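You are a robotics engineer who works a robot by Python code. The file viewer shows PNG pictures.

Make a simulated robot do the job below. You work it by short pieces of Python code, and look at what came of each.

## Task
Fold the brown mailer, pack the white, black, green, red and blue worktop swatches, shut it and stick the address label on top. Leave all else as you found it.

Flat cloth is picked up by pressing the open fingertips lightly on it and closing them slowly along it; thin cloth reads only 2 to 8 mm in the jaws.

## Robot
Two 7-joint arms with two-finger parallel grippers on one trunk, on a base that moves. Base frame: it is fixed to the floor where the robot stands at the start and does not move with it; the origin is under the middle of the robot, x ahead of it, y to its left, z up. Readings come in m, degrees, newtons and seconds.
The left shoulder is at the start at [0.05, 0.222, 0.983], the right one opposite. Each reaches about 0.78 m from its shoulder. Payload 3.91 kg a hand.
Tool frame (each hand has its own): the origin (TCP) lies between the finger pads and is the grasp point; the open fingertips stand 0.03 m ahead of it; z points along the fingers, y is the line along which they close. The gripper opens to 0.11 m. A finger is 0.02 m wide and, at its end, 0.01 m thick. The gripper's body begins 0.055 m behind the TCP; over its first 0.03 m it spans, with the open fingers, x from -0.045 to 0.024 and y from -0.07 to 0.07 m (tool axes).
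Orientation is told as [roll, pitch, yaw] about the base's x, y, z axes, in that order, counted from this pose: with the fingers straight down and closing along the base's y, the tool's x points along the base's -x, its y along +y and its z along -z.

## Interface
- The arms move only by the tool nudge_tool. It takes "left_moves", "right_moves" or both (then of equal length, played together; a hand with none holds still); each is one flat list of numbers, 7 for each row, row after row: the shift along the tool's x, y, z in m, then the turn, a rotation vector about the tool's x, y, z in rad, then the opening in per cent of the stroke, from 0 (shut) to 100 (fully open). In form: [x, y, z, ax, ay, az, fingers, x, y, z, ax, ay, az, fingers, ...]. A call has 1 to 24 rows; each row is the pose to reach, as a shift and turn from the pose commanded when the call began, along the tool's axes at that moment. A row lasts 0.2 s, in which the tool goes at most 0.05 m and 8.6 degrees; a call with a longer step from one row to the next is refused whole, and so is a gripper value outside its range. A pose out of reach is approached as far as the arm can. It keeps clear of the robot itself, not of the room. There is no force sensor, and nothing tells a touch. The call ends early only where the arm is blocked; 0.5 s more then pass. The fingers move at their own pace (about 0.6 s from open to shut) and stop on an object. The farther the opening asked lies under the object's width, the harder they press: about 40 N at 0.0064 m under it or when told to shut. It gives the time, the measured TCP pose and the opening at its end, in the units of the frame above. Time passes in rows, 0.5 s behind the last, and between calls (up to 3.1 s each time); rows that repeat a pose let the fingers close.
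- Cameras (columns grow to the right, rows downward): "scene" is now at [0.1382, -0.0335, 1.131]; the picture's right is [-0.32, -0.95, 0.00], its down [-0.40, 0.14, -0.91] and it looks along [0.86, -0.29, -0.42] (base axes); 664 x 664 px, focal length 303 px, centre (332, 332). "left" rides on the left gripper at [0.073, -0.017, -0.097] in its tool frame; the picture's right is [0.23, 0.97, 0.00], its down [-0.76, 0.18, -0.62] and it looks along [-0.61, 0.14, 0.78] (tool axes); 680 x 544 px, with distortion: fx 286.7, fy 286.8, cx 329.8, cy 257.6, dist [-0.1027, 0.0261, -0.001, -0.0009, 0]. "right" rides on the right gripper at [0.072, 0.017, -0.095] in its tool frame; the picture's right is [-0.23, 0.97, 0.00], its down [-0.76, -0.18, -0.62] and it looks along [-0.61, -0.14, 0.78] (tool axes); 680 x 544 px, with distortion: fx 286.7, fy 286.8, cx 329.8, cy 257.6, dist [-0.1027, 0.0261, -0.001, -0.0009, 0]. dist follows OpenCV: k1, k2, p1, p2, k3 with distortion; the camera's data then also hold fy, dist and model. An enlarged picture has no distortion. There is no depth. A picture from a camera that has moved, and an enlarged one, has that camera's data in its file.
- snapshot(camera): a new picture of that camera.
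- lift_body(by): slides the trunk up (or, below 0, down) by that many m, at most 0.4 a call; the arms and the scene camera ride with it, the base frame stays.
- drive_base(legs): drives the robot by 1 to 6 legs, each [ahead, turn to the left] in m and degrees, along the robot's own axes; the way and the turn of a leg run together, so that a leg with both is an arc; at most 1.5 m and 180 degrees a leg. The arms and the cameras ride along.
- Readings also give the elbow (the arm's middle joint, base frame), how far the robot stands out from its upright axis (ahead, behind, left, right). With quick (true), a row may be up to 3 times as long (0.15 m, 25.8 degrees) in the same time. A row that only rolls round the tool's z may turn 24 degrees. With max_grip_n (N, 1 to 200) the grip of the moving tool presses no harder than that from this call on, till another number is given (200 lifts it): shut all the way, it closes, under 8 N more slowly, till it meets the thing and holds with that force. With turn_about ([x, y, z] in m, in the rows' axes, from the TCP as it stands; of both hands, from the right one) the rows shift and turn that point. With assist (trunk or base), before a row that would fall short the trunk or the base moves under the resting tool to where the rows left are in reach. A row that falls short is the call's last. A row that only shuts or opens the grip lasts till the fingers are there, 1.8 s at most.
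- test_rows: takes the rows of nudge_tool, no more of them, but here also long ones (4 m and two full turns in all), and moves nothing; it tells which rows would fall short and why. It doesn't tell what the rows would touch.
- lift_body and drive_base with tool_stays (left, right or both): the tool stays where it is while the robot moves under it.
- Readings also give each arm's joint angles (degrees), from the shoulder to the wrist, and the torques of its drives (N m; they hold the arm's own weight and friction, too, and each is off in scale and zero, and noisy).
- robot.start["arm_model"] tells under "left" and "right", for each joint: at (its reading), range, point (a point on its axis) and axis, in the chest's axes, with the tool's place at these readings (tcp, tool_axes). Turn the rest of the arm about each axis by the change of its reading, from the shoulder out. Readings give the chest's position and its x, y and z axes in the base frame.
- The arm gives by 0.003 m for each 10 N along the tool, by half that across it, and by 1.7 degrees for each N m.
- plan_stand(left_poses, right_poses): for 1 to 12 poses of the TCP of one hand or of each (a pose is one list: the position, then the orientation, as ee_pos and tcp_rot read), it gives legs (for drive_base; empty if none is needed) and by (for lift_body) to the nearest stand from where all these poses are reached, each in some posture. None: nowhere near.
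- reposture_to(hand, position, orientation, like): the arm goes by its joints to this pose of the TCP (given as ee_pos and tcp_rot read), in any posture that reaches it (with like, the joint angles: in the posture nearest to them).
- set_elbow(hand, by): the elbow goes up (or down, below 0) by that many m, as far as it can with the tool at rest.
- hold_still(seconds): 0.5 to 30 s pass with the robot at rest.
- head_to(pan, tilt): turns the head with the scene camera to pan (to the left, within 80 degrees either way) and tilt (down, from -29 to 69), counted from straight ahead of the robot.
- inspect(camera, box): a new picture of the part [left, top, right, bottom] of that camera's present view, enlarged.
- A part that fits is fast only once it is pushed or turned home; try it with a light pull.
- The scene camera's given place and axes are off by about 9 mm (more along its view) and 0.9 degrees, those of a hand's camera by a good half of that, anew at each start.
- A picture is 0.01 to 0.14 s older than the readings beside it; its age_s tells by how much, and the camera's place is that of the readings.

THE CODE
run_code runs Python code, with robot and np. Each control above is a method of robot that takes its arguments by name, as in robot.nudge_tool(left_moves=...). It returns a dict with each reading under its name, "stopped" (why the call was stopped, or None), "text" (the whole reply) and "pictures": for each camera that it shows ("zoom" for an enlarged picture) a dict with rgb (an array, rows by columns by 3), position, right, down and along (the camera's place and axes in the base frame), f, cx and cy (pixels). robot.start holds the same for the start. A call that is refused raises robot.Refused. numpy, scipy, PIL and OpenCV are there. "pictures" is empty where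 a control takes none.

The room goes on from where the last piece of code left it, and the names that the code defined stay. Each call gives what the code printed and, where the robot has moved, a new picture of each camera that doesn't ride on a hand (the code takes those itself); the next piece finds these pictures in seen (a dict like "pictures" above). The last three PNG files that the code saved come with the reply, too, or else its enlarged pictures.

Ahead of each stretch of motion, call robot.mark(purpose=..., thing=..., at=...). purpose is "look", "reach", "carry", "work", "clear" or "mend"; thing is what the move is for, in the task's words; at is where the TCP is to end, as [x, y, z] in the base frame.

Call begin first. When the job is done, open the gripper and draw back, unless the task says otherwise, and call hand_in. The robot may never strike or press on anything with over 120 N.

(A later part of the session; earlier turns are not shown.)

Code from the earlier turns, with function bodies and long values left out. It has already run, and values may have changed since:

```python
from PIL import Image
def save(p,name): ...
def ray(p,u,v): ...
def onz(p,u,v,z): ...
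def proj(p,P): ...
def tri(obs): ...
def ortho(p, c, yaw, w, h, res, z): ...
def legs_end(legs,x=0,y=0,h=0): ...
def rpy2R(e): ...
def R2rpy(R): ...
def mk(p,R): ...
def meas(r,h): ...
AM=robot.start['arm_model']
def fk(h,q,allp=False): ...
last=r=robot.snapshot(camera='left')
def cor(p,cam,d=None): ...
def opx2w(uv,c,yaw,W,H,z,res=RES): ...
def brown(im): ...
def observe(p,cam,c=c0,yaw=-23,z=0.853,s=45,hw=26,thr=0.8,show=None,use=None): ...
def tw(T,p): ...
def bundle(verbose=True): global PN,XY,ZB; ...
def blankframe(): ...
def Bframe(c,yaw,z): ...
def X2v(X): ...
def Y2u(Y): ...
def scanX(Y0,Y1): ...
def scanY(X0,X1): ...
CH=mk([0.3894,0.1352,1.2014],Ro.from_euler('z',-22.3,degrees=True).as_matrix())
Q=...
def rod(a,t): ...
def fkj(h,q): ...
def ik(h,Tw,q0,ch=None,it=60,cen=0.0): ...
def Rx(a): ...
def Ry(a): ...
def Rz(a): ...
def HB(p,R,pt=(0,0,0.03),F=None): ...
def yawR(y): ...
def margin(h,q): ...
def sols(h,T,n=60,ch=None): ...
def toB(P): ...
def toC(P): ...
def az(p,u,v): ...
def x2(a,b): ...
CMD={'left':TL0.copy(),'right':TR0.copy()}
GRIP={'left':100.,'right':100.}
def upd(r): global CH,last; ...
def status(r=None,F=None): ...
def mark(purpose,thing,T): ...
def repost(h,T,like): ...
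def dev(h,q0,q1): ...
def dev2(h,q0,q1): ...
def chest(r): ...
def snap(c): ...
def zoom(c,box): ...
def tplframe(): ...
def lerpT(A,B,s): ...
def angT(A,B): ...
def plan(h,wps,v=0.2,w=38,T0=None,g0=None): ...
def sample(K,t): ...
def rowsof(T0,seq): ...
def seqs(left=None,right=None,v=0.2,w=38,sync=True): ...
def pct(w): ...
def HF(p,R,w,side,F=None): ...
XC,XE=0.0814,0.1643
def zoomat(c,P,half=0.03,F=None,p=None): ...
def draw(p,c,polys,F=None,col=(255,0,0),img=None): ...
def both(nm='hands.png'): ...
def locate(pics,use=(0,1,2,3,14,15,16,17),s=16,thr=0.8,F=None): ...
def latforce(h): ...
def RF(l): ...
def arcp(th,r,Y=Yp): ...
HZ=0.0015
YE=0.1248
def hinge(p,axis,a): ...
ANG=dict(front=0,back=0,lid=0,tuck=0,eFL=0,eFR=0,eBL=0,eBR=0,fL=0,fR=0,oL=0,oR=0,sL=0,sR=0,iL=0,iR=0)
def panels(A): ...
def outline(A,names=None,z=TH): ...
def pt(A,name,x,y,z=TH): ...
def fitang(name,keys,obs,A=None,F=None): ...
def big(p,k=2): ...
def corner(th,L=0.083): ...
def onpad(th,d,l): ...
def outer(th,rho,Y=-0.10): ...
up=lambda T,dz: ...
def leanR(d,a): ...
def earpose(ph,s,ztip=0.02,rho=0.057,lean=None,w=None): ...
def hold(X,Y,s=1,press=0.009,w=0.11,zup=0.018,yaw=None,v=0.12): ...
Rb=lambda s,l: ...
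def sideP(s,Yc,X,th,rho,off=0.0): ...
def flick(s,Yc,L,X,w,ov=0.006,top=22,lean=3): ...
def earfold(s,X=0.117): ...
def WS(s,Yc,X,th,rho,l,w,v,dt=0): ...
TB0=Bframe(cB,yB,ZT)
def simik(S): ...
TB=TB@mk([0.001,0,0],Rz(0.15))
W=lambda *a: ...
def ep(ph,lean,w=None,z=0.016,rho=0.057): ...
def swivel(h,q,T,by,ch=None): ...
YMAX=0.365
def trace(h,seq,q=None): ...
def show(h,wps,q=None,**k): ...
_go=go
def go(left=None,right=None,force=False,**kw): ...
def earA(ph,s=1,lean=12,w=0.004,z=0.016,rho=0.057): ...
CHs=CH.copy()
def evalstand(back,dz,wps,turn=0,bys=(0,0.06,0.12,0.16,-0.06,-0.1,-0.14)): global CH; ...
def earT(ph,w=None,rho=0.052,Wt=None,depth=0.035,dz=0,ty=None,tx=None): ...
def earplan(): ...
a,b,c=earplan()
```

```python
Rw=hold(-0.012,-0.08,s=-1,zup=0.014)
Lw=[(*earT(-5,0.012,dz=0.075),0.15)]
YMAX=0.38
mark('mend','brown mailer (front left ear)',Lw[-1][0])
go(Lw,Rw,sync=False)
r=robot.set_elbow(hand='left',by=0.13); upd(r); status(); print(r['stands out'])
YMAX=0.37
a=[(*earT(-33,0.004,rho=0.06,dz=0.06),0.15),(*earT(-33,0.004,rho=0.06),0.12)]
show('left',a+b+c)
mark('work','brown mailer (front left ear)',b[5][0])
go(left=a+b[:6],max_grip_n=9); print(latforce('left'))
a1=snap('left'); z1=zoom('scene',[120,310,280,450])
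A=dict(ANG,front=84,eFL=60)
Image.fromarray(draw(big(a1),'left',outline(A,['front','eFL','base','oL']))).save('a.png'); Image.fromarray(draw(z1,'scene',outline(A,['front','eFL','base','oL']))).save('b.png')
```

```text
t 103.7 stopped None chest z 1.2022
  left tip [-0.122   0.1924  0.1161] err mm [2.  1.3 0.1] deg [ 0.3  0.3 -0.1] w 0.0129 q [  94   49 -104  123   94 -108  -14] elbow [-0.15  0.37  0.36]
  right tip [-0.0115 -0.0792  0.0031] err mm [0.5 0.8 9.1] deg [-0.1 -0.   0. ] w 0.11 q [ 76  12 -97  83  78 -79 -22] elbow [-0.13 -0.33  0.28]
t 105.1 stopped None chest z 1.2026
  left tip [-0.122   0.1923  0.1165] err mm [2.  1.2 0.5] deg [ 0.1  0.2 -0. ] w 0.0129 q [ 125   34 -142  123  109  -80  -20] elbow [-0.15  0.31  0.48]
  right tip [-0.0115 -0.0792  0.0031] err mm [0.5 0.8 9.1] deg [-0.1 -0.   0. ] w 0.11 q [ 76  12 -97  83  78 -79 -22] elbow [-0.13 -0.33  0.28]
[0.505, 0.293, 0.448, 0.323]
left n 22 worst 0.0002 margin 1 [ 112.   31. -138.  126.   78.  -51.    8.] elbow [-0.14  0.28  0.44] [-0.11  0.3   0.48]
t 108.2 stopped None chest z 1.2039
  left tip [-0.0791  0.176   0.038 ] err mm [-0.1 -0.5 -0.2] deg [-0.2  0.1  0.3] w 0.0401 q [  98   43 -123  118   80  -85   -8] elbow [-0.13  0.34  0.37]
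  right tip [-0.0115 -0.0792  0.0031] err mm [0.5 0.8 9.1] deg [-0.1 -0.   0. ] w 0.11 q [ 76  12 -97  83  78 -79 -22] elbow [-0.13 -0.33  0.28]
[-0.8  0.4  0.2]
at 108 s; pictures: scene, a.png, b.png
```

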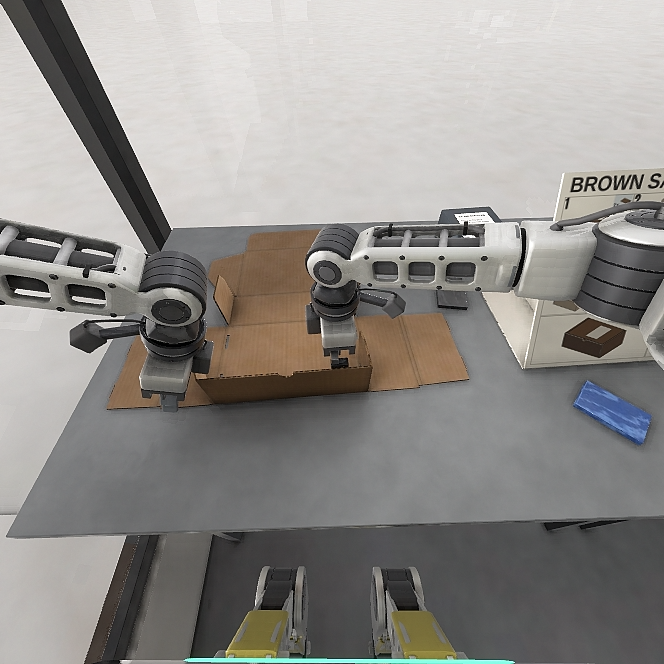

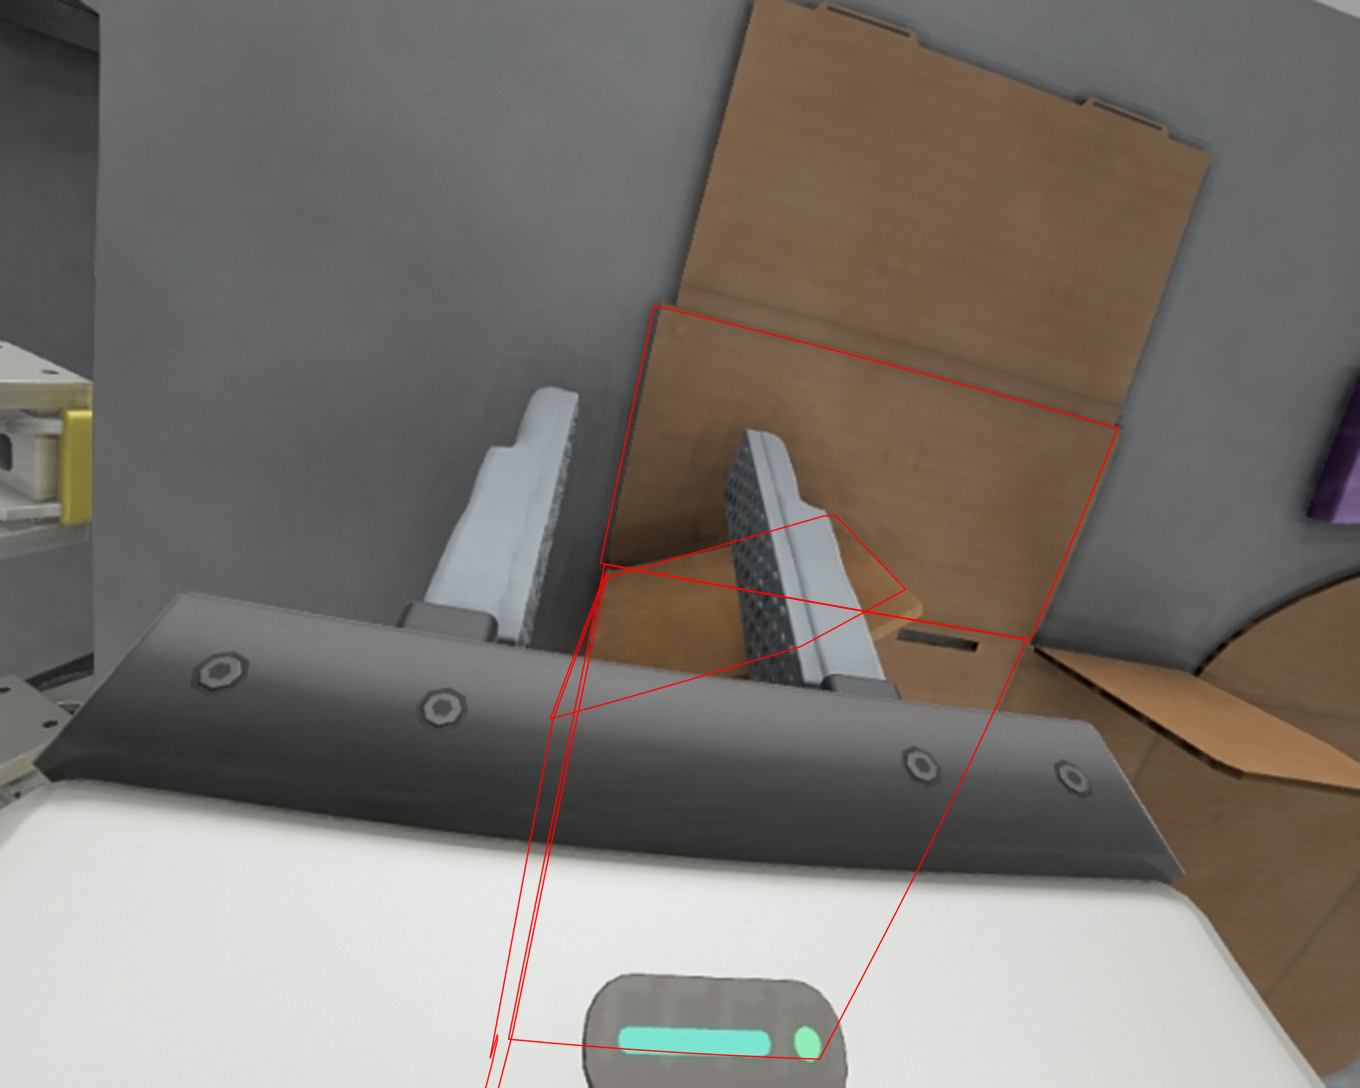

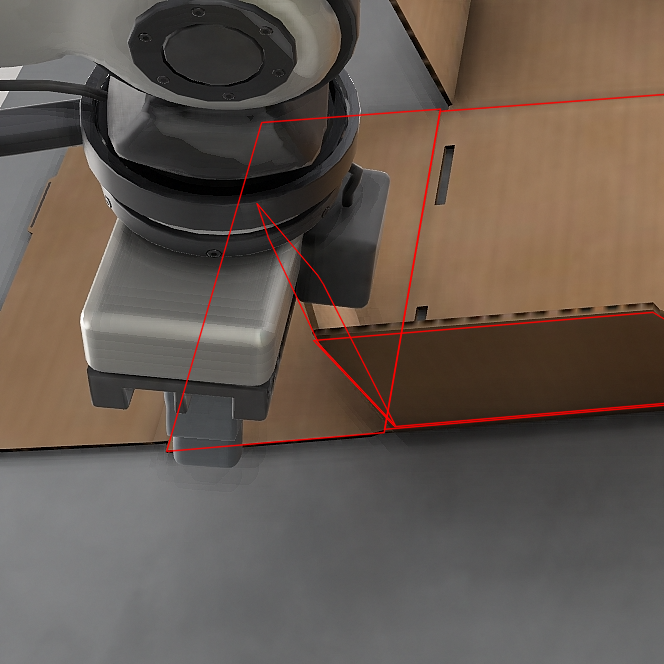

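```python
def ymaxworst(T):
    S=tw(np.linalg.inv(TB0)@CH,[0.05,0.2222,0])[0]; Wp=tw(np.linalg.inv(TB0)@T,[0,0,-0.19])[0]; d=np.linalg.norm(Wp-S); u=(Wp-S)/d
    l1,l2=0.2982,0.2892; x=min((d*d+l1*l1-l2*l2)/(2*d),l1); r=np.sqrt(l1*l1-x*x); g=Rz(2.6)@np.array([0,1,0.])
    g=np.array([-0.045,1,0]); return (S+u*x)@g+r*np.linalg.norm(g-u*(u@g))-0.0077
print('at the block',ymaxworst(mk([0.9111,0.194,0.988],rpy2R([2.6,-4.7,-47.3]))),'elbow then',tw(np.linalg.inv(TB0),[0.7774,0.4628,1.1485])[0])
rest=b[6:]+c+[(c[-1][0],0,0.05,0.4)]
back=[(*earT(ph,ty=ty,dz=dz),0.08) for ph,ty,dz in((165,0,0),(145,3,0),(120,8,0),(100,12,0),(85,15,0),(70,16,0.004))]
print([round(ymaxworst(w[0]),3) for w in rest+back])
```

```text
at the block 0.3807606083766502 elbow then [-0.1776  0.3773  0.2987]
[np.float64(0.359), np.float64(0.353), np.float64(0.355), np.float64(0.355), np.float64(0.354), np.float64(0.351), np.float64(0.35), np.float64(0.351), np.float64(0.351), np.float64(0.354), np.float64(0.355), np.float64(0.357), np.float64(0.36), np.float64(0.362), np.float64(0.37)]
at 108 s; pictures: none, as the robot has not moved
```

```python
YMAX=0.378
def go(left=None,right=None,force=False,**kw):
    if not kw.get('test') and not force:
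        S,n=seqs(left,right,kw.get('v',0.2),kw.get('w',38),kw.get('sync',True))
        if 'left' in S:
            y=max(ymaxworst(T) for T,g in S['left']); assert y<=YMAX,'elbow may reach %.3f'%y
        idx=np.unique(np.linspace(0,n-1,min(n,24)).round().astype(int))
        t=robot.test_rows(**{h+'_moves':rowsof(CMD[h],[s[i] for i in idx]) for h,s in S.items()})['text']
        assert 'short' not in t,t
    r=_go(left,right,**kw)
    if r is not None and r['stopped']:
        for h in CMD: CMD[h]=meas(last,h)
        raise RuntimeError('stopped')
    return r
mark('work','brown mailer (front left ear)',rest[-1][0])
go(left=rest)
go(left=back,max_grip_n=200)
a1=snap('left'); zs=zoom('scene',[95,200,495,500])
A=dict(ANG,front=80,eFL=90)
Image.fromarray(draw(big(a1),'left',outline(A,['front','eFL','base','oL','eBL']))).save('a.png'); Image.fromarray(draw(big(zs),'scene',outline(A))).save('b.png')
```

```text
t 112.9 stopped None chest z 1.1996
  left tip [-0.0807  0.073   0.0355] err mm [ 2.6 -0.3  0.7] deg [-0.1 -0.2  0.1] w 0.0113 q [  94   43 -116  125   72  -69    2] elbow [-0.12  0.34  0.36]
  right tip [-0.0115 -0.0792  0.0031] err mm [0.5 0.8 9.1] deg [-0.1 -0.   0. ] w 0.11 q [ 76  12 -96  83  78 -80 -22] elbow [-0.13 -0.34  0.28]
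t 114.9 stopped None chest z 1.2018
  left tip [-0.0792  0.1665  0.0394] err mm [ 0.7  1.2 -0.9] deg [ 0.   0.2 -0.2] w 0.0564 q [  98   47 -121  121   79  -81   -9] elbow [-0.14  0.36  0.37]
  right tip [-0.0115 -0.0792  0.0031] err mm [0.5 0.8 9.1] deg [-0.1 -0.   0. ] w 0.11 q [ 76  12 -97  83  78 -79 -22] elbow [-0.13 -0.34  0.28]
at 115 s; pictures: scene, a.png, b.png
```

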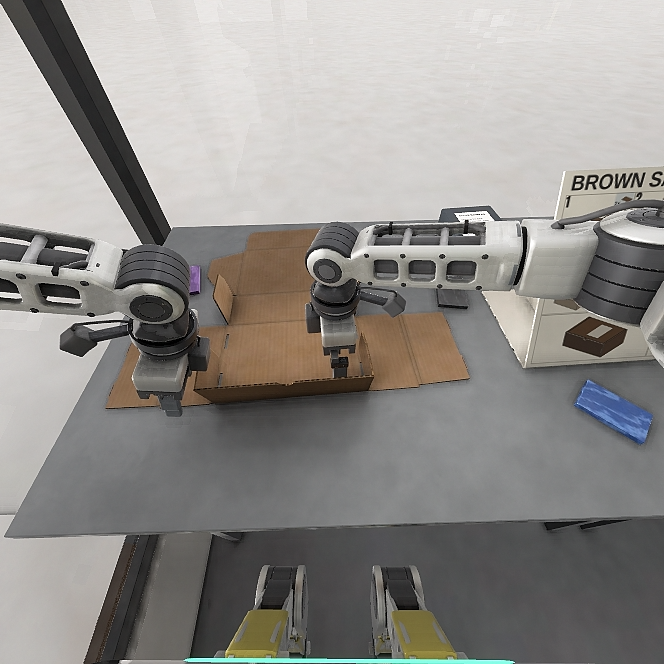

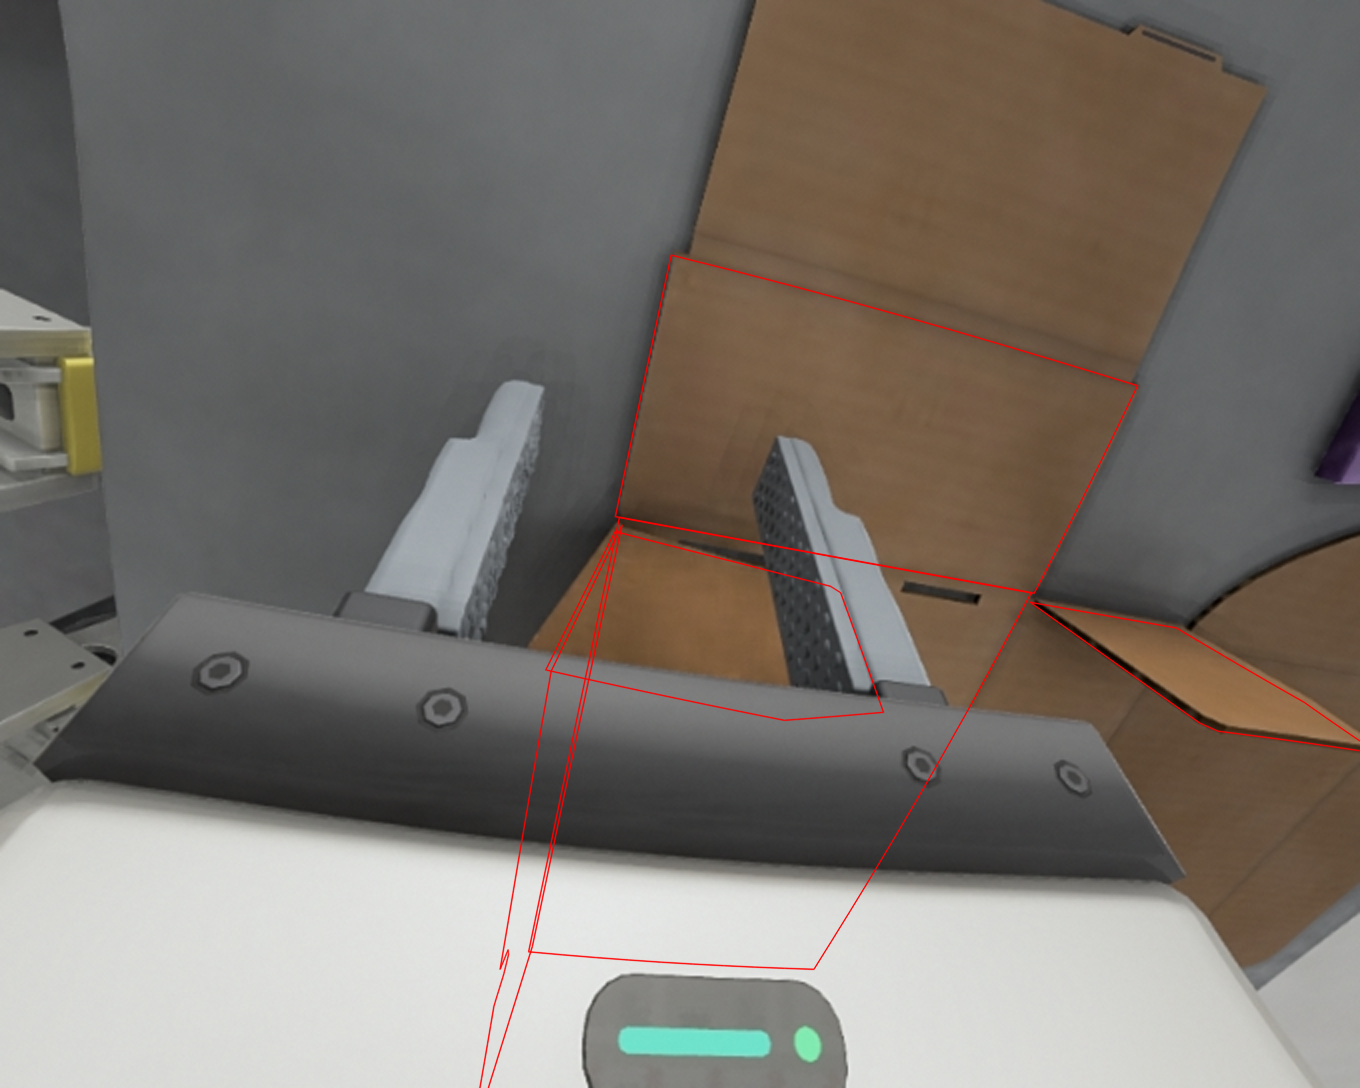

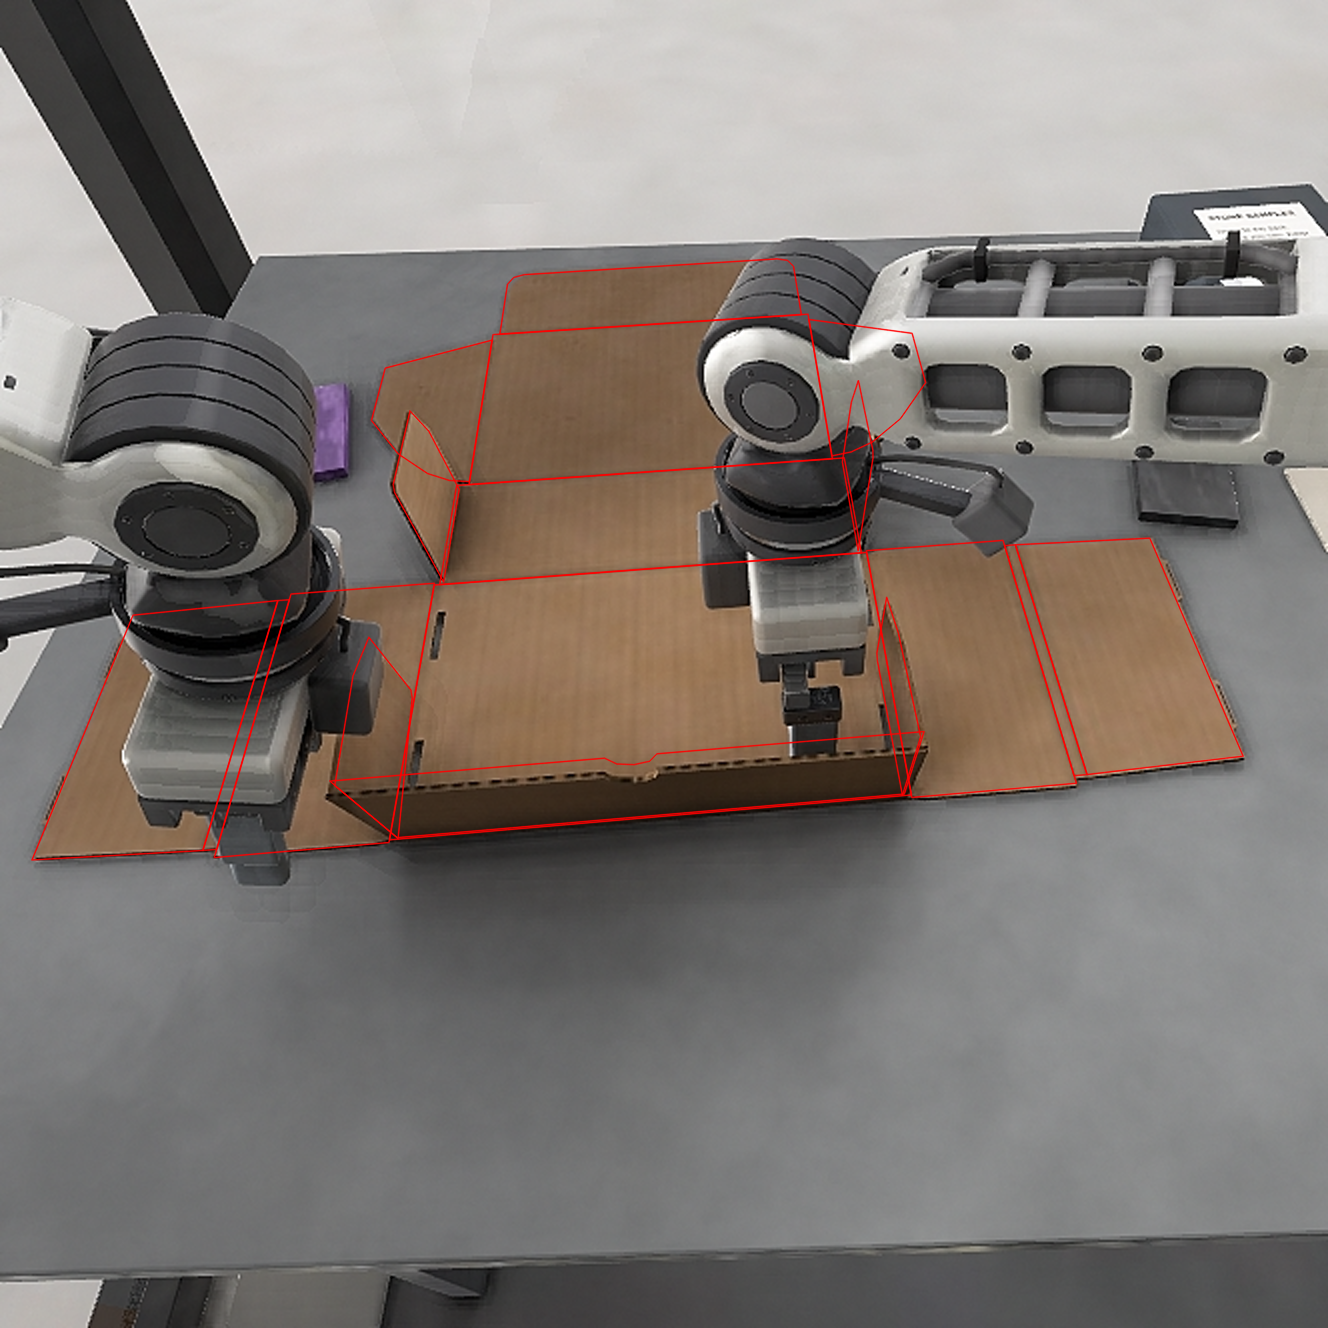

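```python
ANG.update(front=76,eFL=91)
def backP(th,ov=0.005,b=0.035,lean=0,w=0.11,Y=0.127):
    t=np.radians(th); a=0.0787-ov
    return HF([XC+a*np.cos(t)-b*np.sin(t),Y,HZ+a*np.sin(t)+b*np.cos(t)],leanR([-1,0],lean)@yawR(-90),w,1),pct(w)
Lw=[(*earT(70,ty=16,dz=0.065),0.12),(HB([0.02,0.135,0.115],Rx(8)@yawR(-90)),90,0.22),(up(backP(0,ov=-0.011)[0],0.07),100,0.22),(*backP(0,ov=-0.011),0.12)]
Rw=hold(-0.004,-0.005,s=-1,zup=0.014)
show('left',Lw); print(max(ymaxworst(w[0]) for w in Lw))
mark('reach','brown mailer (back wall)',Lw[-1][0])
go(Lw,Rw)
a1=snap('left'); Image.fromarray(draw(big(a1),'left',outline(ANG,['back','eBL','base','lid','fL']))).save('a.png')
```

```text
left n 11 worst 0.0000 margin 20 [  90.   32. -110.   70.   97.  -72.  -49.] elbow [-0.16  0.29  0.35] [-0.1   0.36  0.4 ]
0.3739398327093834
t 118.2 stopped None chest z 1.2038
  left tip [0.1165 0.1273 0.0366] err mm [0.4 0.3 0.1] deg [-0.   0.3  0.3] w 0.1098 q [  89   32 -109   69   97  -72  -49] elbow [-0.1   0.29  0.34]
  right tip [-0.0037 -0.0051  0.0024] err mm [ 0.3 -0.1  8.4] deg [-0.3 -0.1 -0.1] w 0.1098 q [ 75  -3 -95  68  77 -81 -22] elbow [-0.13 -0.26  0.27]
at 118 s; pictures: scene, a.png
```

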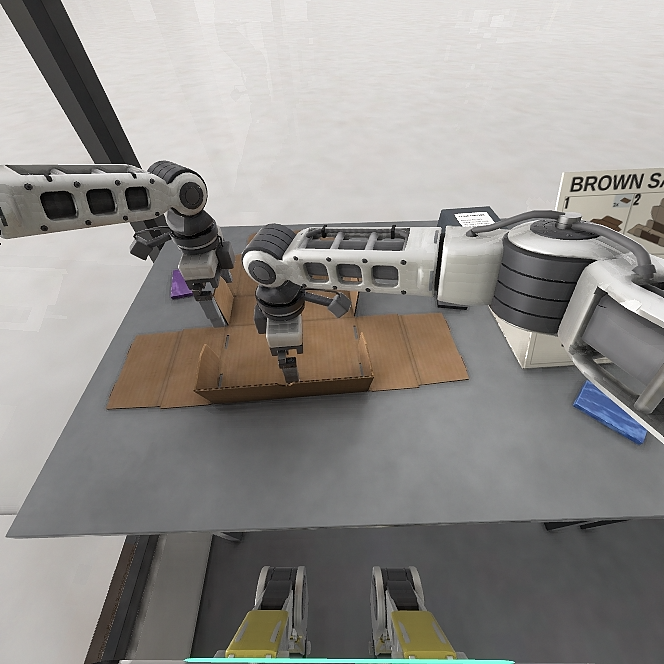

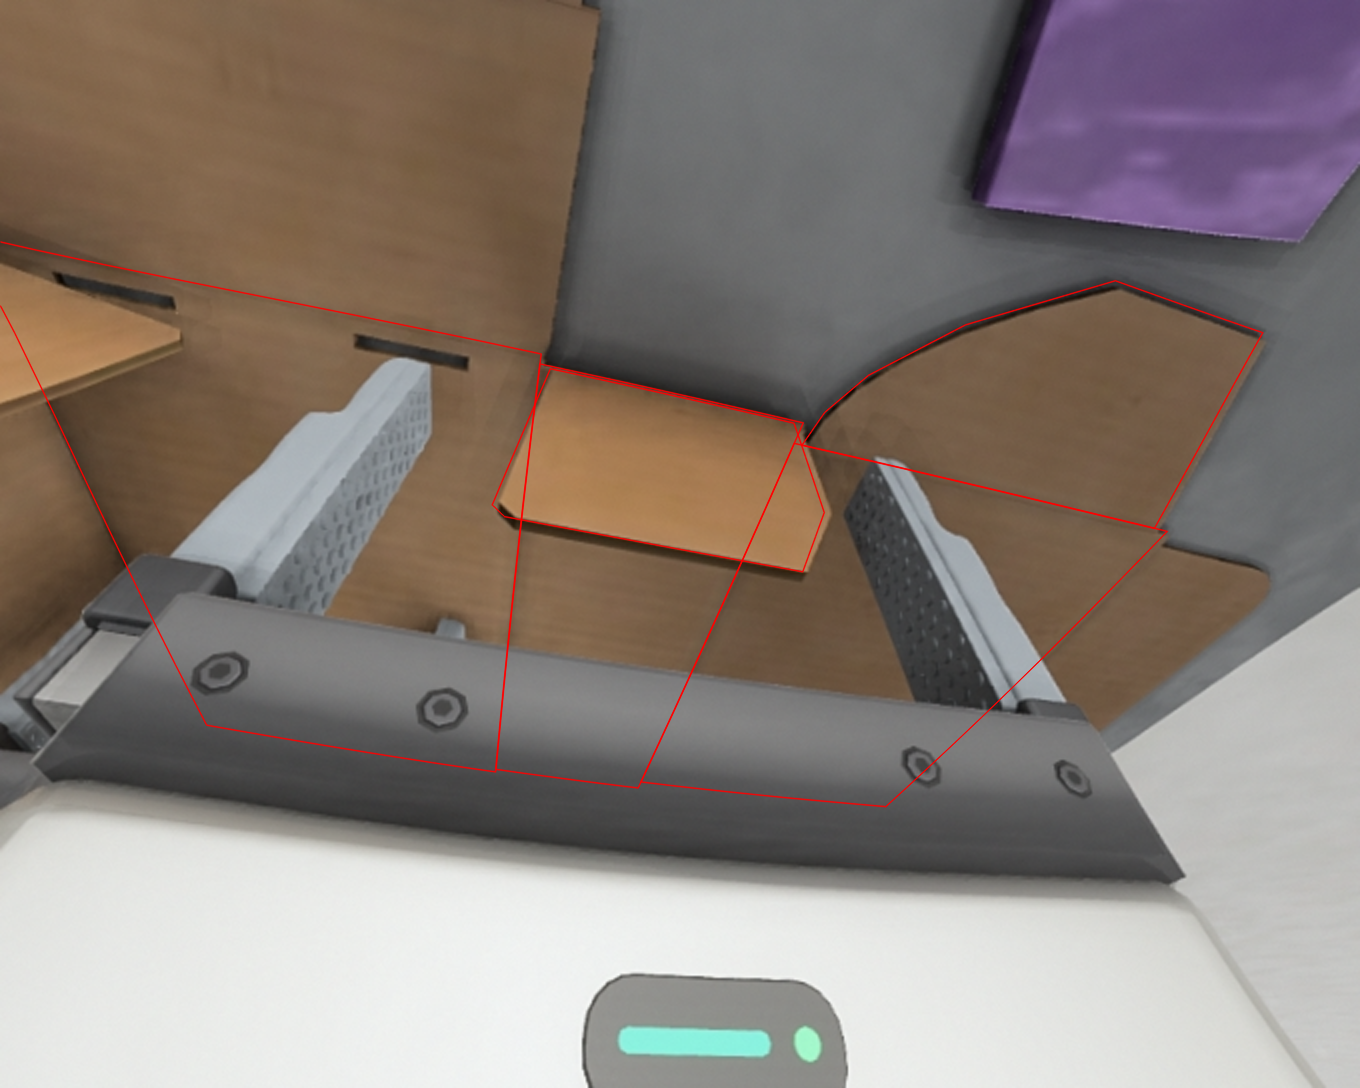

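```python
wps=[(*backP(0,ov=0.0),0.04)]+[(*backP(t,ov=o,lean=l),0.04) for t,o,l in((3,0.006,0),(10,0.0065,0),(20,0.0065,1),(30,0.006,3),(42,0.006,5))]
mark('work','brown mailer (back wall)',wps[-1][0])
go(left=wps); print(latforce('left'))
a1=snap('left'); zs=zoom('scene',[95,140,495,500]); A=dict(ANG,back=40)
Image.fromarray(draw(big(a1),'left',outline(A,['back','eBL','base','lid','fL','eFL']))).save('a.png'); Image.fromarray(draw(zs,'scene',outline(A))).save('b.png')
```

```text
t 120.6 stopped None chest z 1.2005
  left tip [0.0619 0.1284 0.0837] err mm [4.7 1.4 2.8] deg [-0.4 -1.1  0. ] w 0.1098 q [  96   40 -109   86  100  -78  -42] elbow [-0.12  0.33  0.37]
  right tip [-0.0037 -0.005   0.0024] err mm [ 0.3 -0.   8.4] deg [-0.3 -0.1 -0.1] w 0.1098 q [ 75  -3 -95  68  77 -81 -22] elbow [-0.13 -0.26  0.27]
[-8.3 -0.1  0.6]
at 121 s; pictures: scene, a.png, b.png
```

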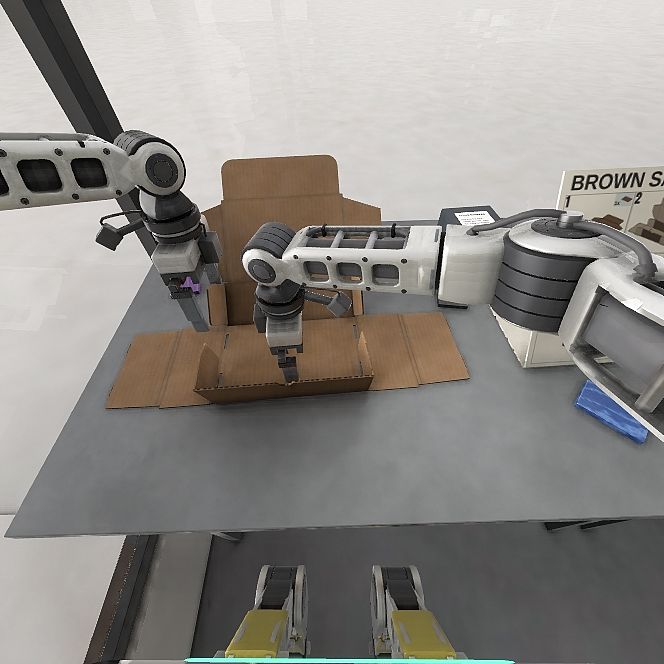

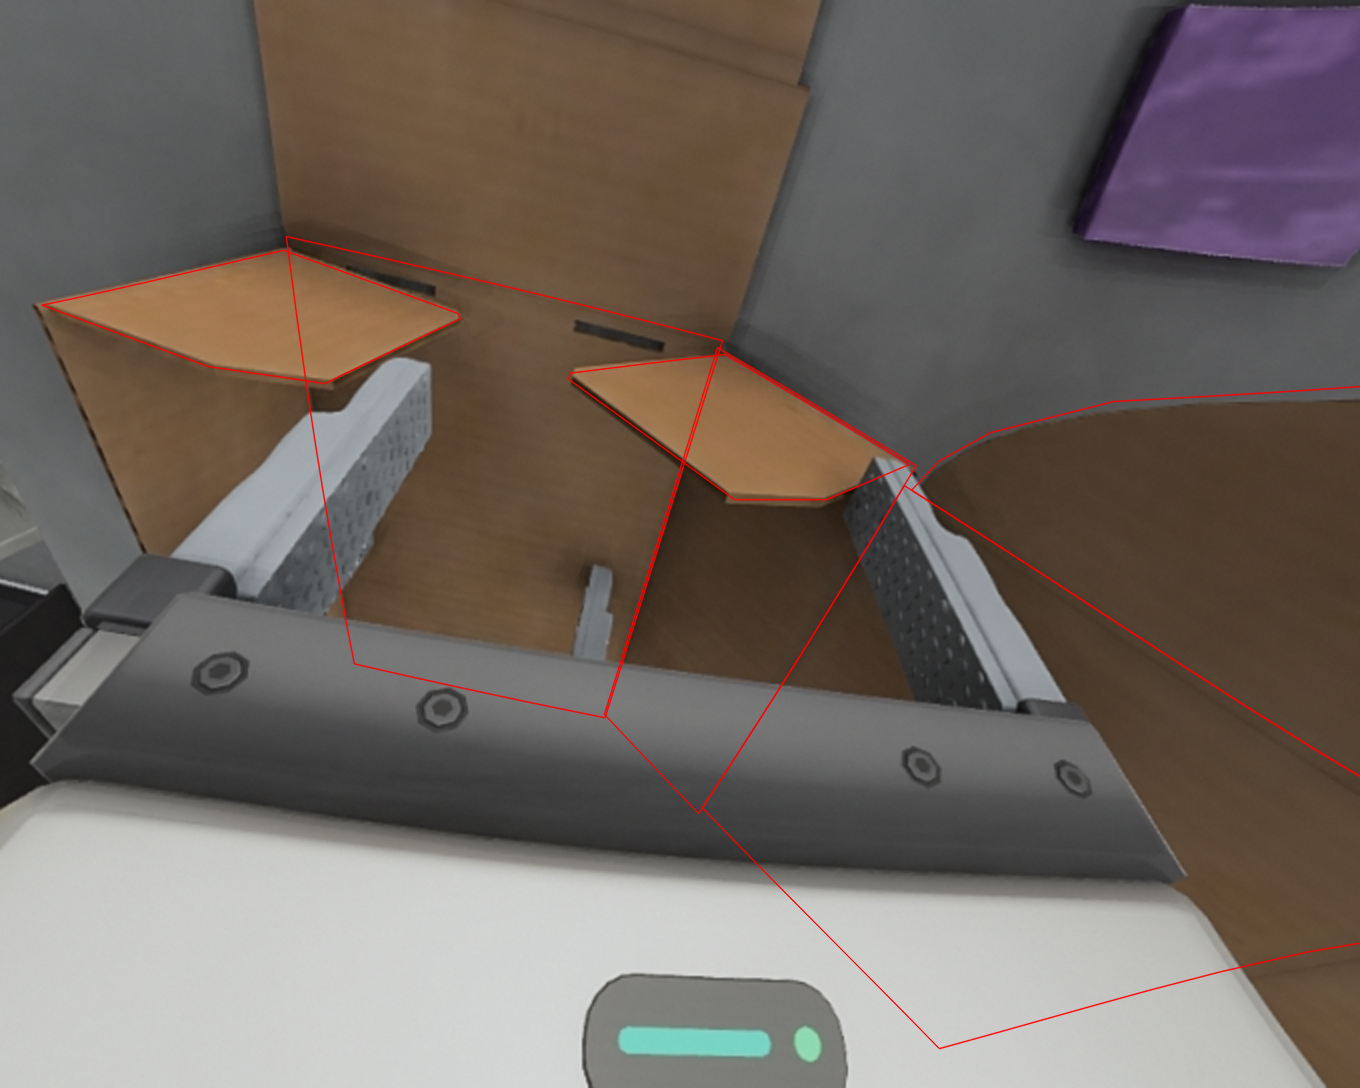

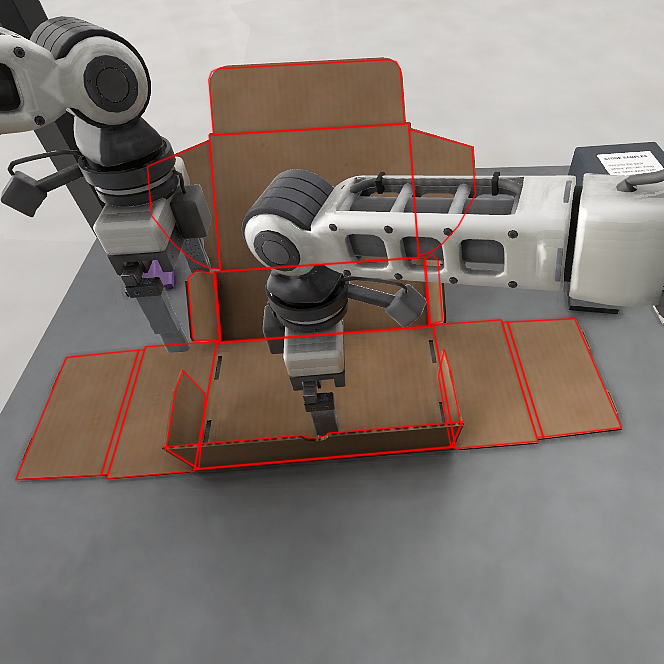

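```python
def two(thb,thf,ovb,ovf,Y=0.126,s=1):
    t=np.radians(thb); a=0.0787-ovb; b=0.035; F=np.array([XC+a*np.cos(t)-b*np.sin(t),Y,HZ+a*np.sin(t)+b*np.cos(t)])
    t=np.radians(thf); a=0.0779-ovf; b=0.048; N=np.array([-XC-a*np.cos(t)+b*np.sin(t),Y,HZ+a*np.sin(t)+b*np.cos(t)])
    w=min(np.linalg.norm(F-N),0.11); l=np.degrees(np.arctan2(N[2]-F[2],F[0]-N[0]))
    return HF(F,leanR([-1,0],l)@yawR(-90*s),w,s),pct(w)
wps=[(*backP(t,ov=o,lean=l),0.05) for t,o,l in((55,0.005,7),(68,0.0045,7),(78,0.004,7))]
wps+=[(*two(*p),0.03) for p in((82.5,76,0.004,-0.001),(84,77,0.004,0.003),(87,84,0.004,0.004),(91,91,0.005,0.005),(91.2,91.2,0.008,0.008))]
print([round(ymaxworst(w[0]),3) for w in wps])
mark('work','brown mailer (back wall)',wps[-1][0])
go(left=wps); print(latforce('left'))
a1=snap('left'); zs=zoom('scene',[95,100,495,500]); A=dict(ANG,back=91,front=91)
Image.fromarray(draw(big(a1),'left',outline(A,['back','eBL','base','front','eFL']))).save('a.png'); Image.fromarray(draw(big(zs),'scene',outline(A))).save('b.png')
```

```text
[np.float64(0.334), np.float64(0.343), np.float64(0.35), np.float64(0.356), np.float64(0.358), np.float64(0.36), np.float64(0.362), np.float64(0.362)]
t 122.8 stopped None chest z 1.2003
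  left tip [0.0112 0.1263 0.0837] err mm [ 4.7  0.3 12.8] deg [-0.3 -0.7  0.2] w 0.0759 q [ 100   47 -113  105   92  -73  -28] elbow [-0.14  0.36  0.38]
  right tip [-0.0038 -0.0051  0.0024] err mm [ 0.2 -0.1  8.4] deg [-0.2 -0.1 -0.1] w 0.1098 q [ 75  -3 -95  68  78 -81 -22] elbow [-0.13 -0.26  0.27]
[-2.8 -0.2 -0.1]
at 123 s; pictures: scene, a.png, b.png
```

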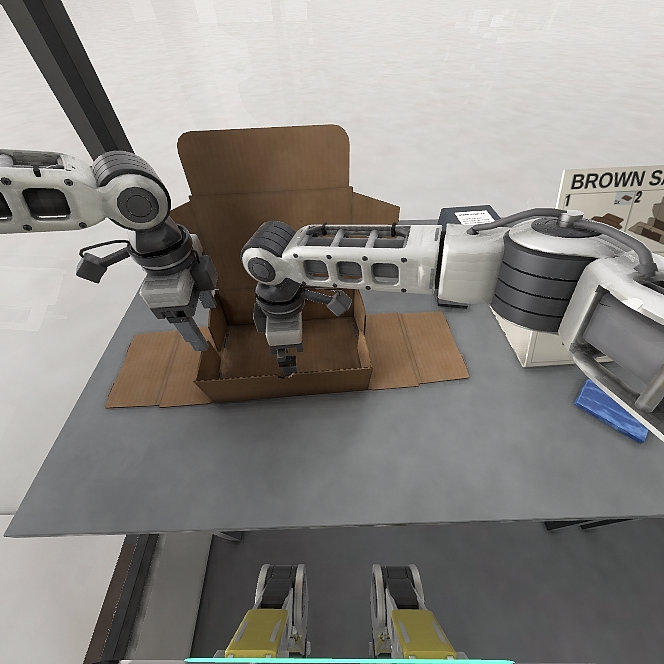

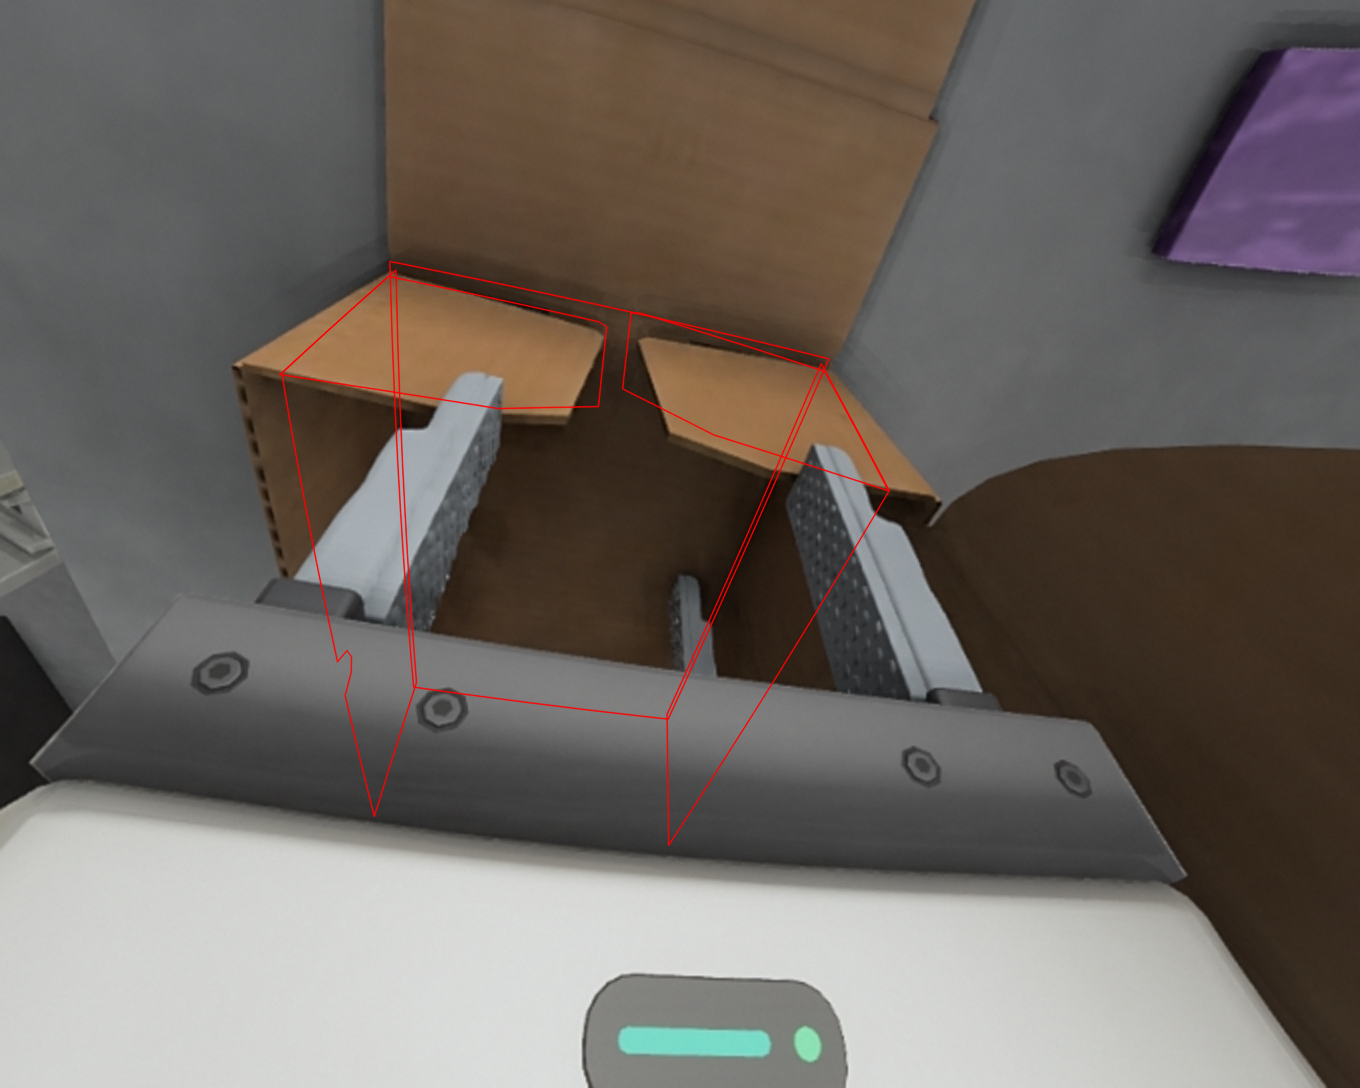

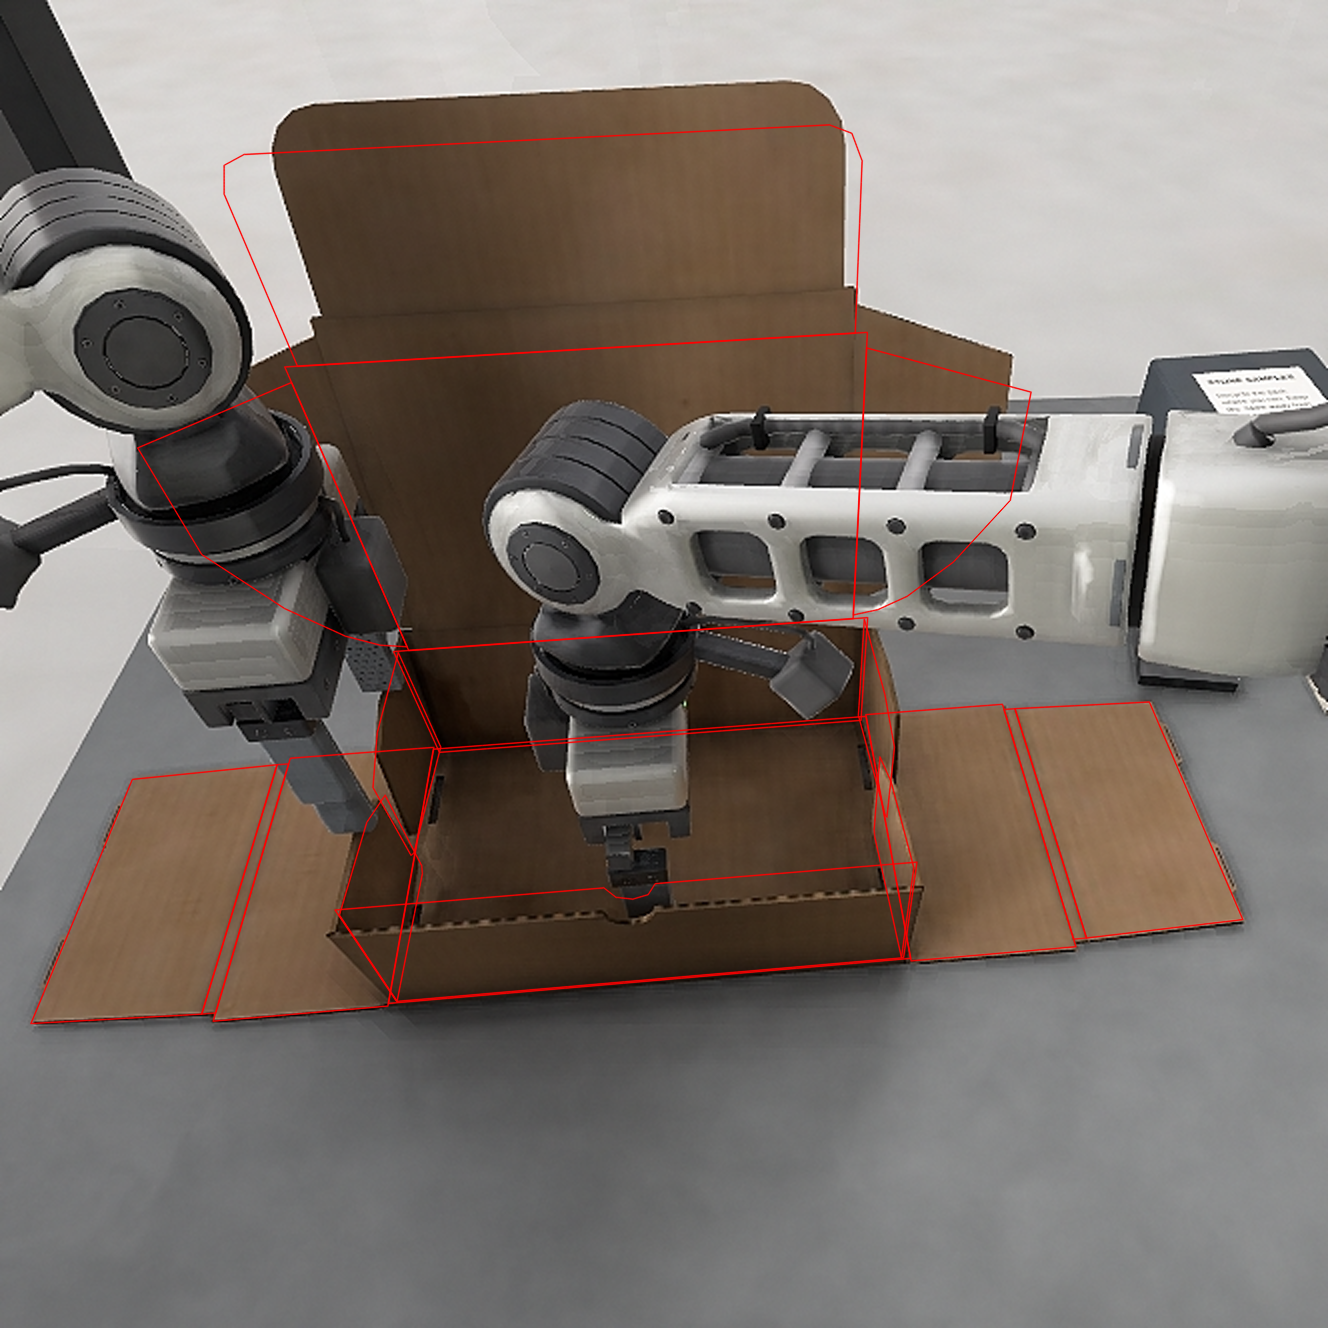

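```python
T=CMD['left']@np.eye(4); T[:3,3]+=TB[:3,:3]@[0.003,0,0.001]
go(left=[(T,pct(0.056),0.03,0.6)]); print(latforce('left'))
a1=snap('left'); zs=zoom('scene',[160,260,420,440]); A=dict(ANG,back=91,front=91)
Image.fromarray(draw(big(a1),'left',outline(A,['back','eBL','base','front','eFL']))).save('a.png'); Image.fromarray(draw(big(zs),'scene',outline(A))).save('b.png')
```

```text
t 123.5 stopped None chest z 1.1999
  left tip [0.0111 0.127  0.0804] err mm [1.6 1.  8.5] deg [-0.1 -0.6  0.2] w 0.0555 q [ 100   47 -113  105   92  -72  -28] elbow [-0.14  0.36  0.38]
  right tip [-0.0037 -0.0051  0.0024] err mm [ 0.3 -0.1  8.4] deg [-0.2 -0.1 -0.1] w 0.1098 q [ 75  -3 -95  68  78 -81 -22] elbow [-0.13 -0.26  0.27]
[ 1.2 -1.3  0. ]
at 124 s; pictures: scene, a.png, b.png
```

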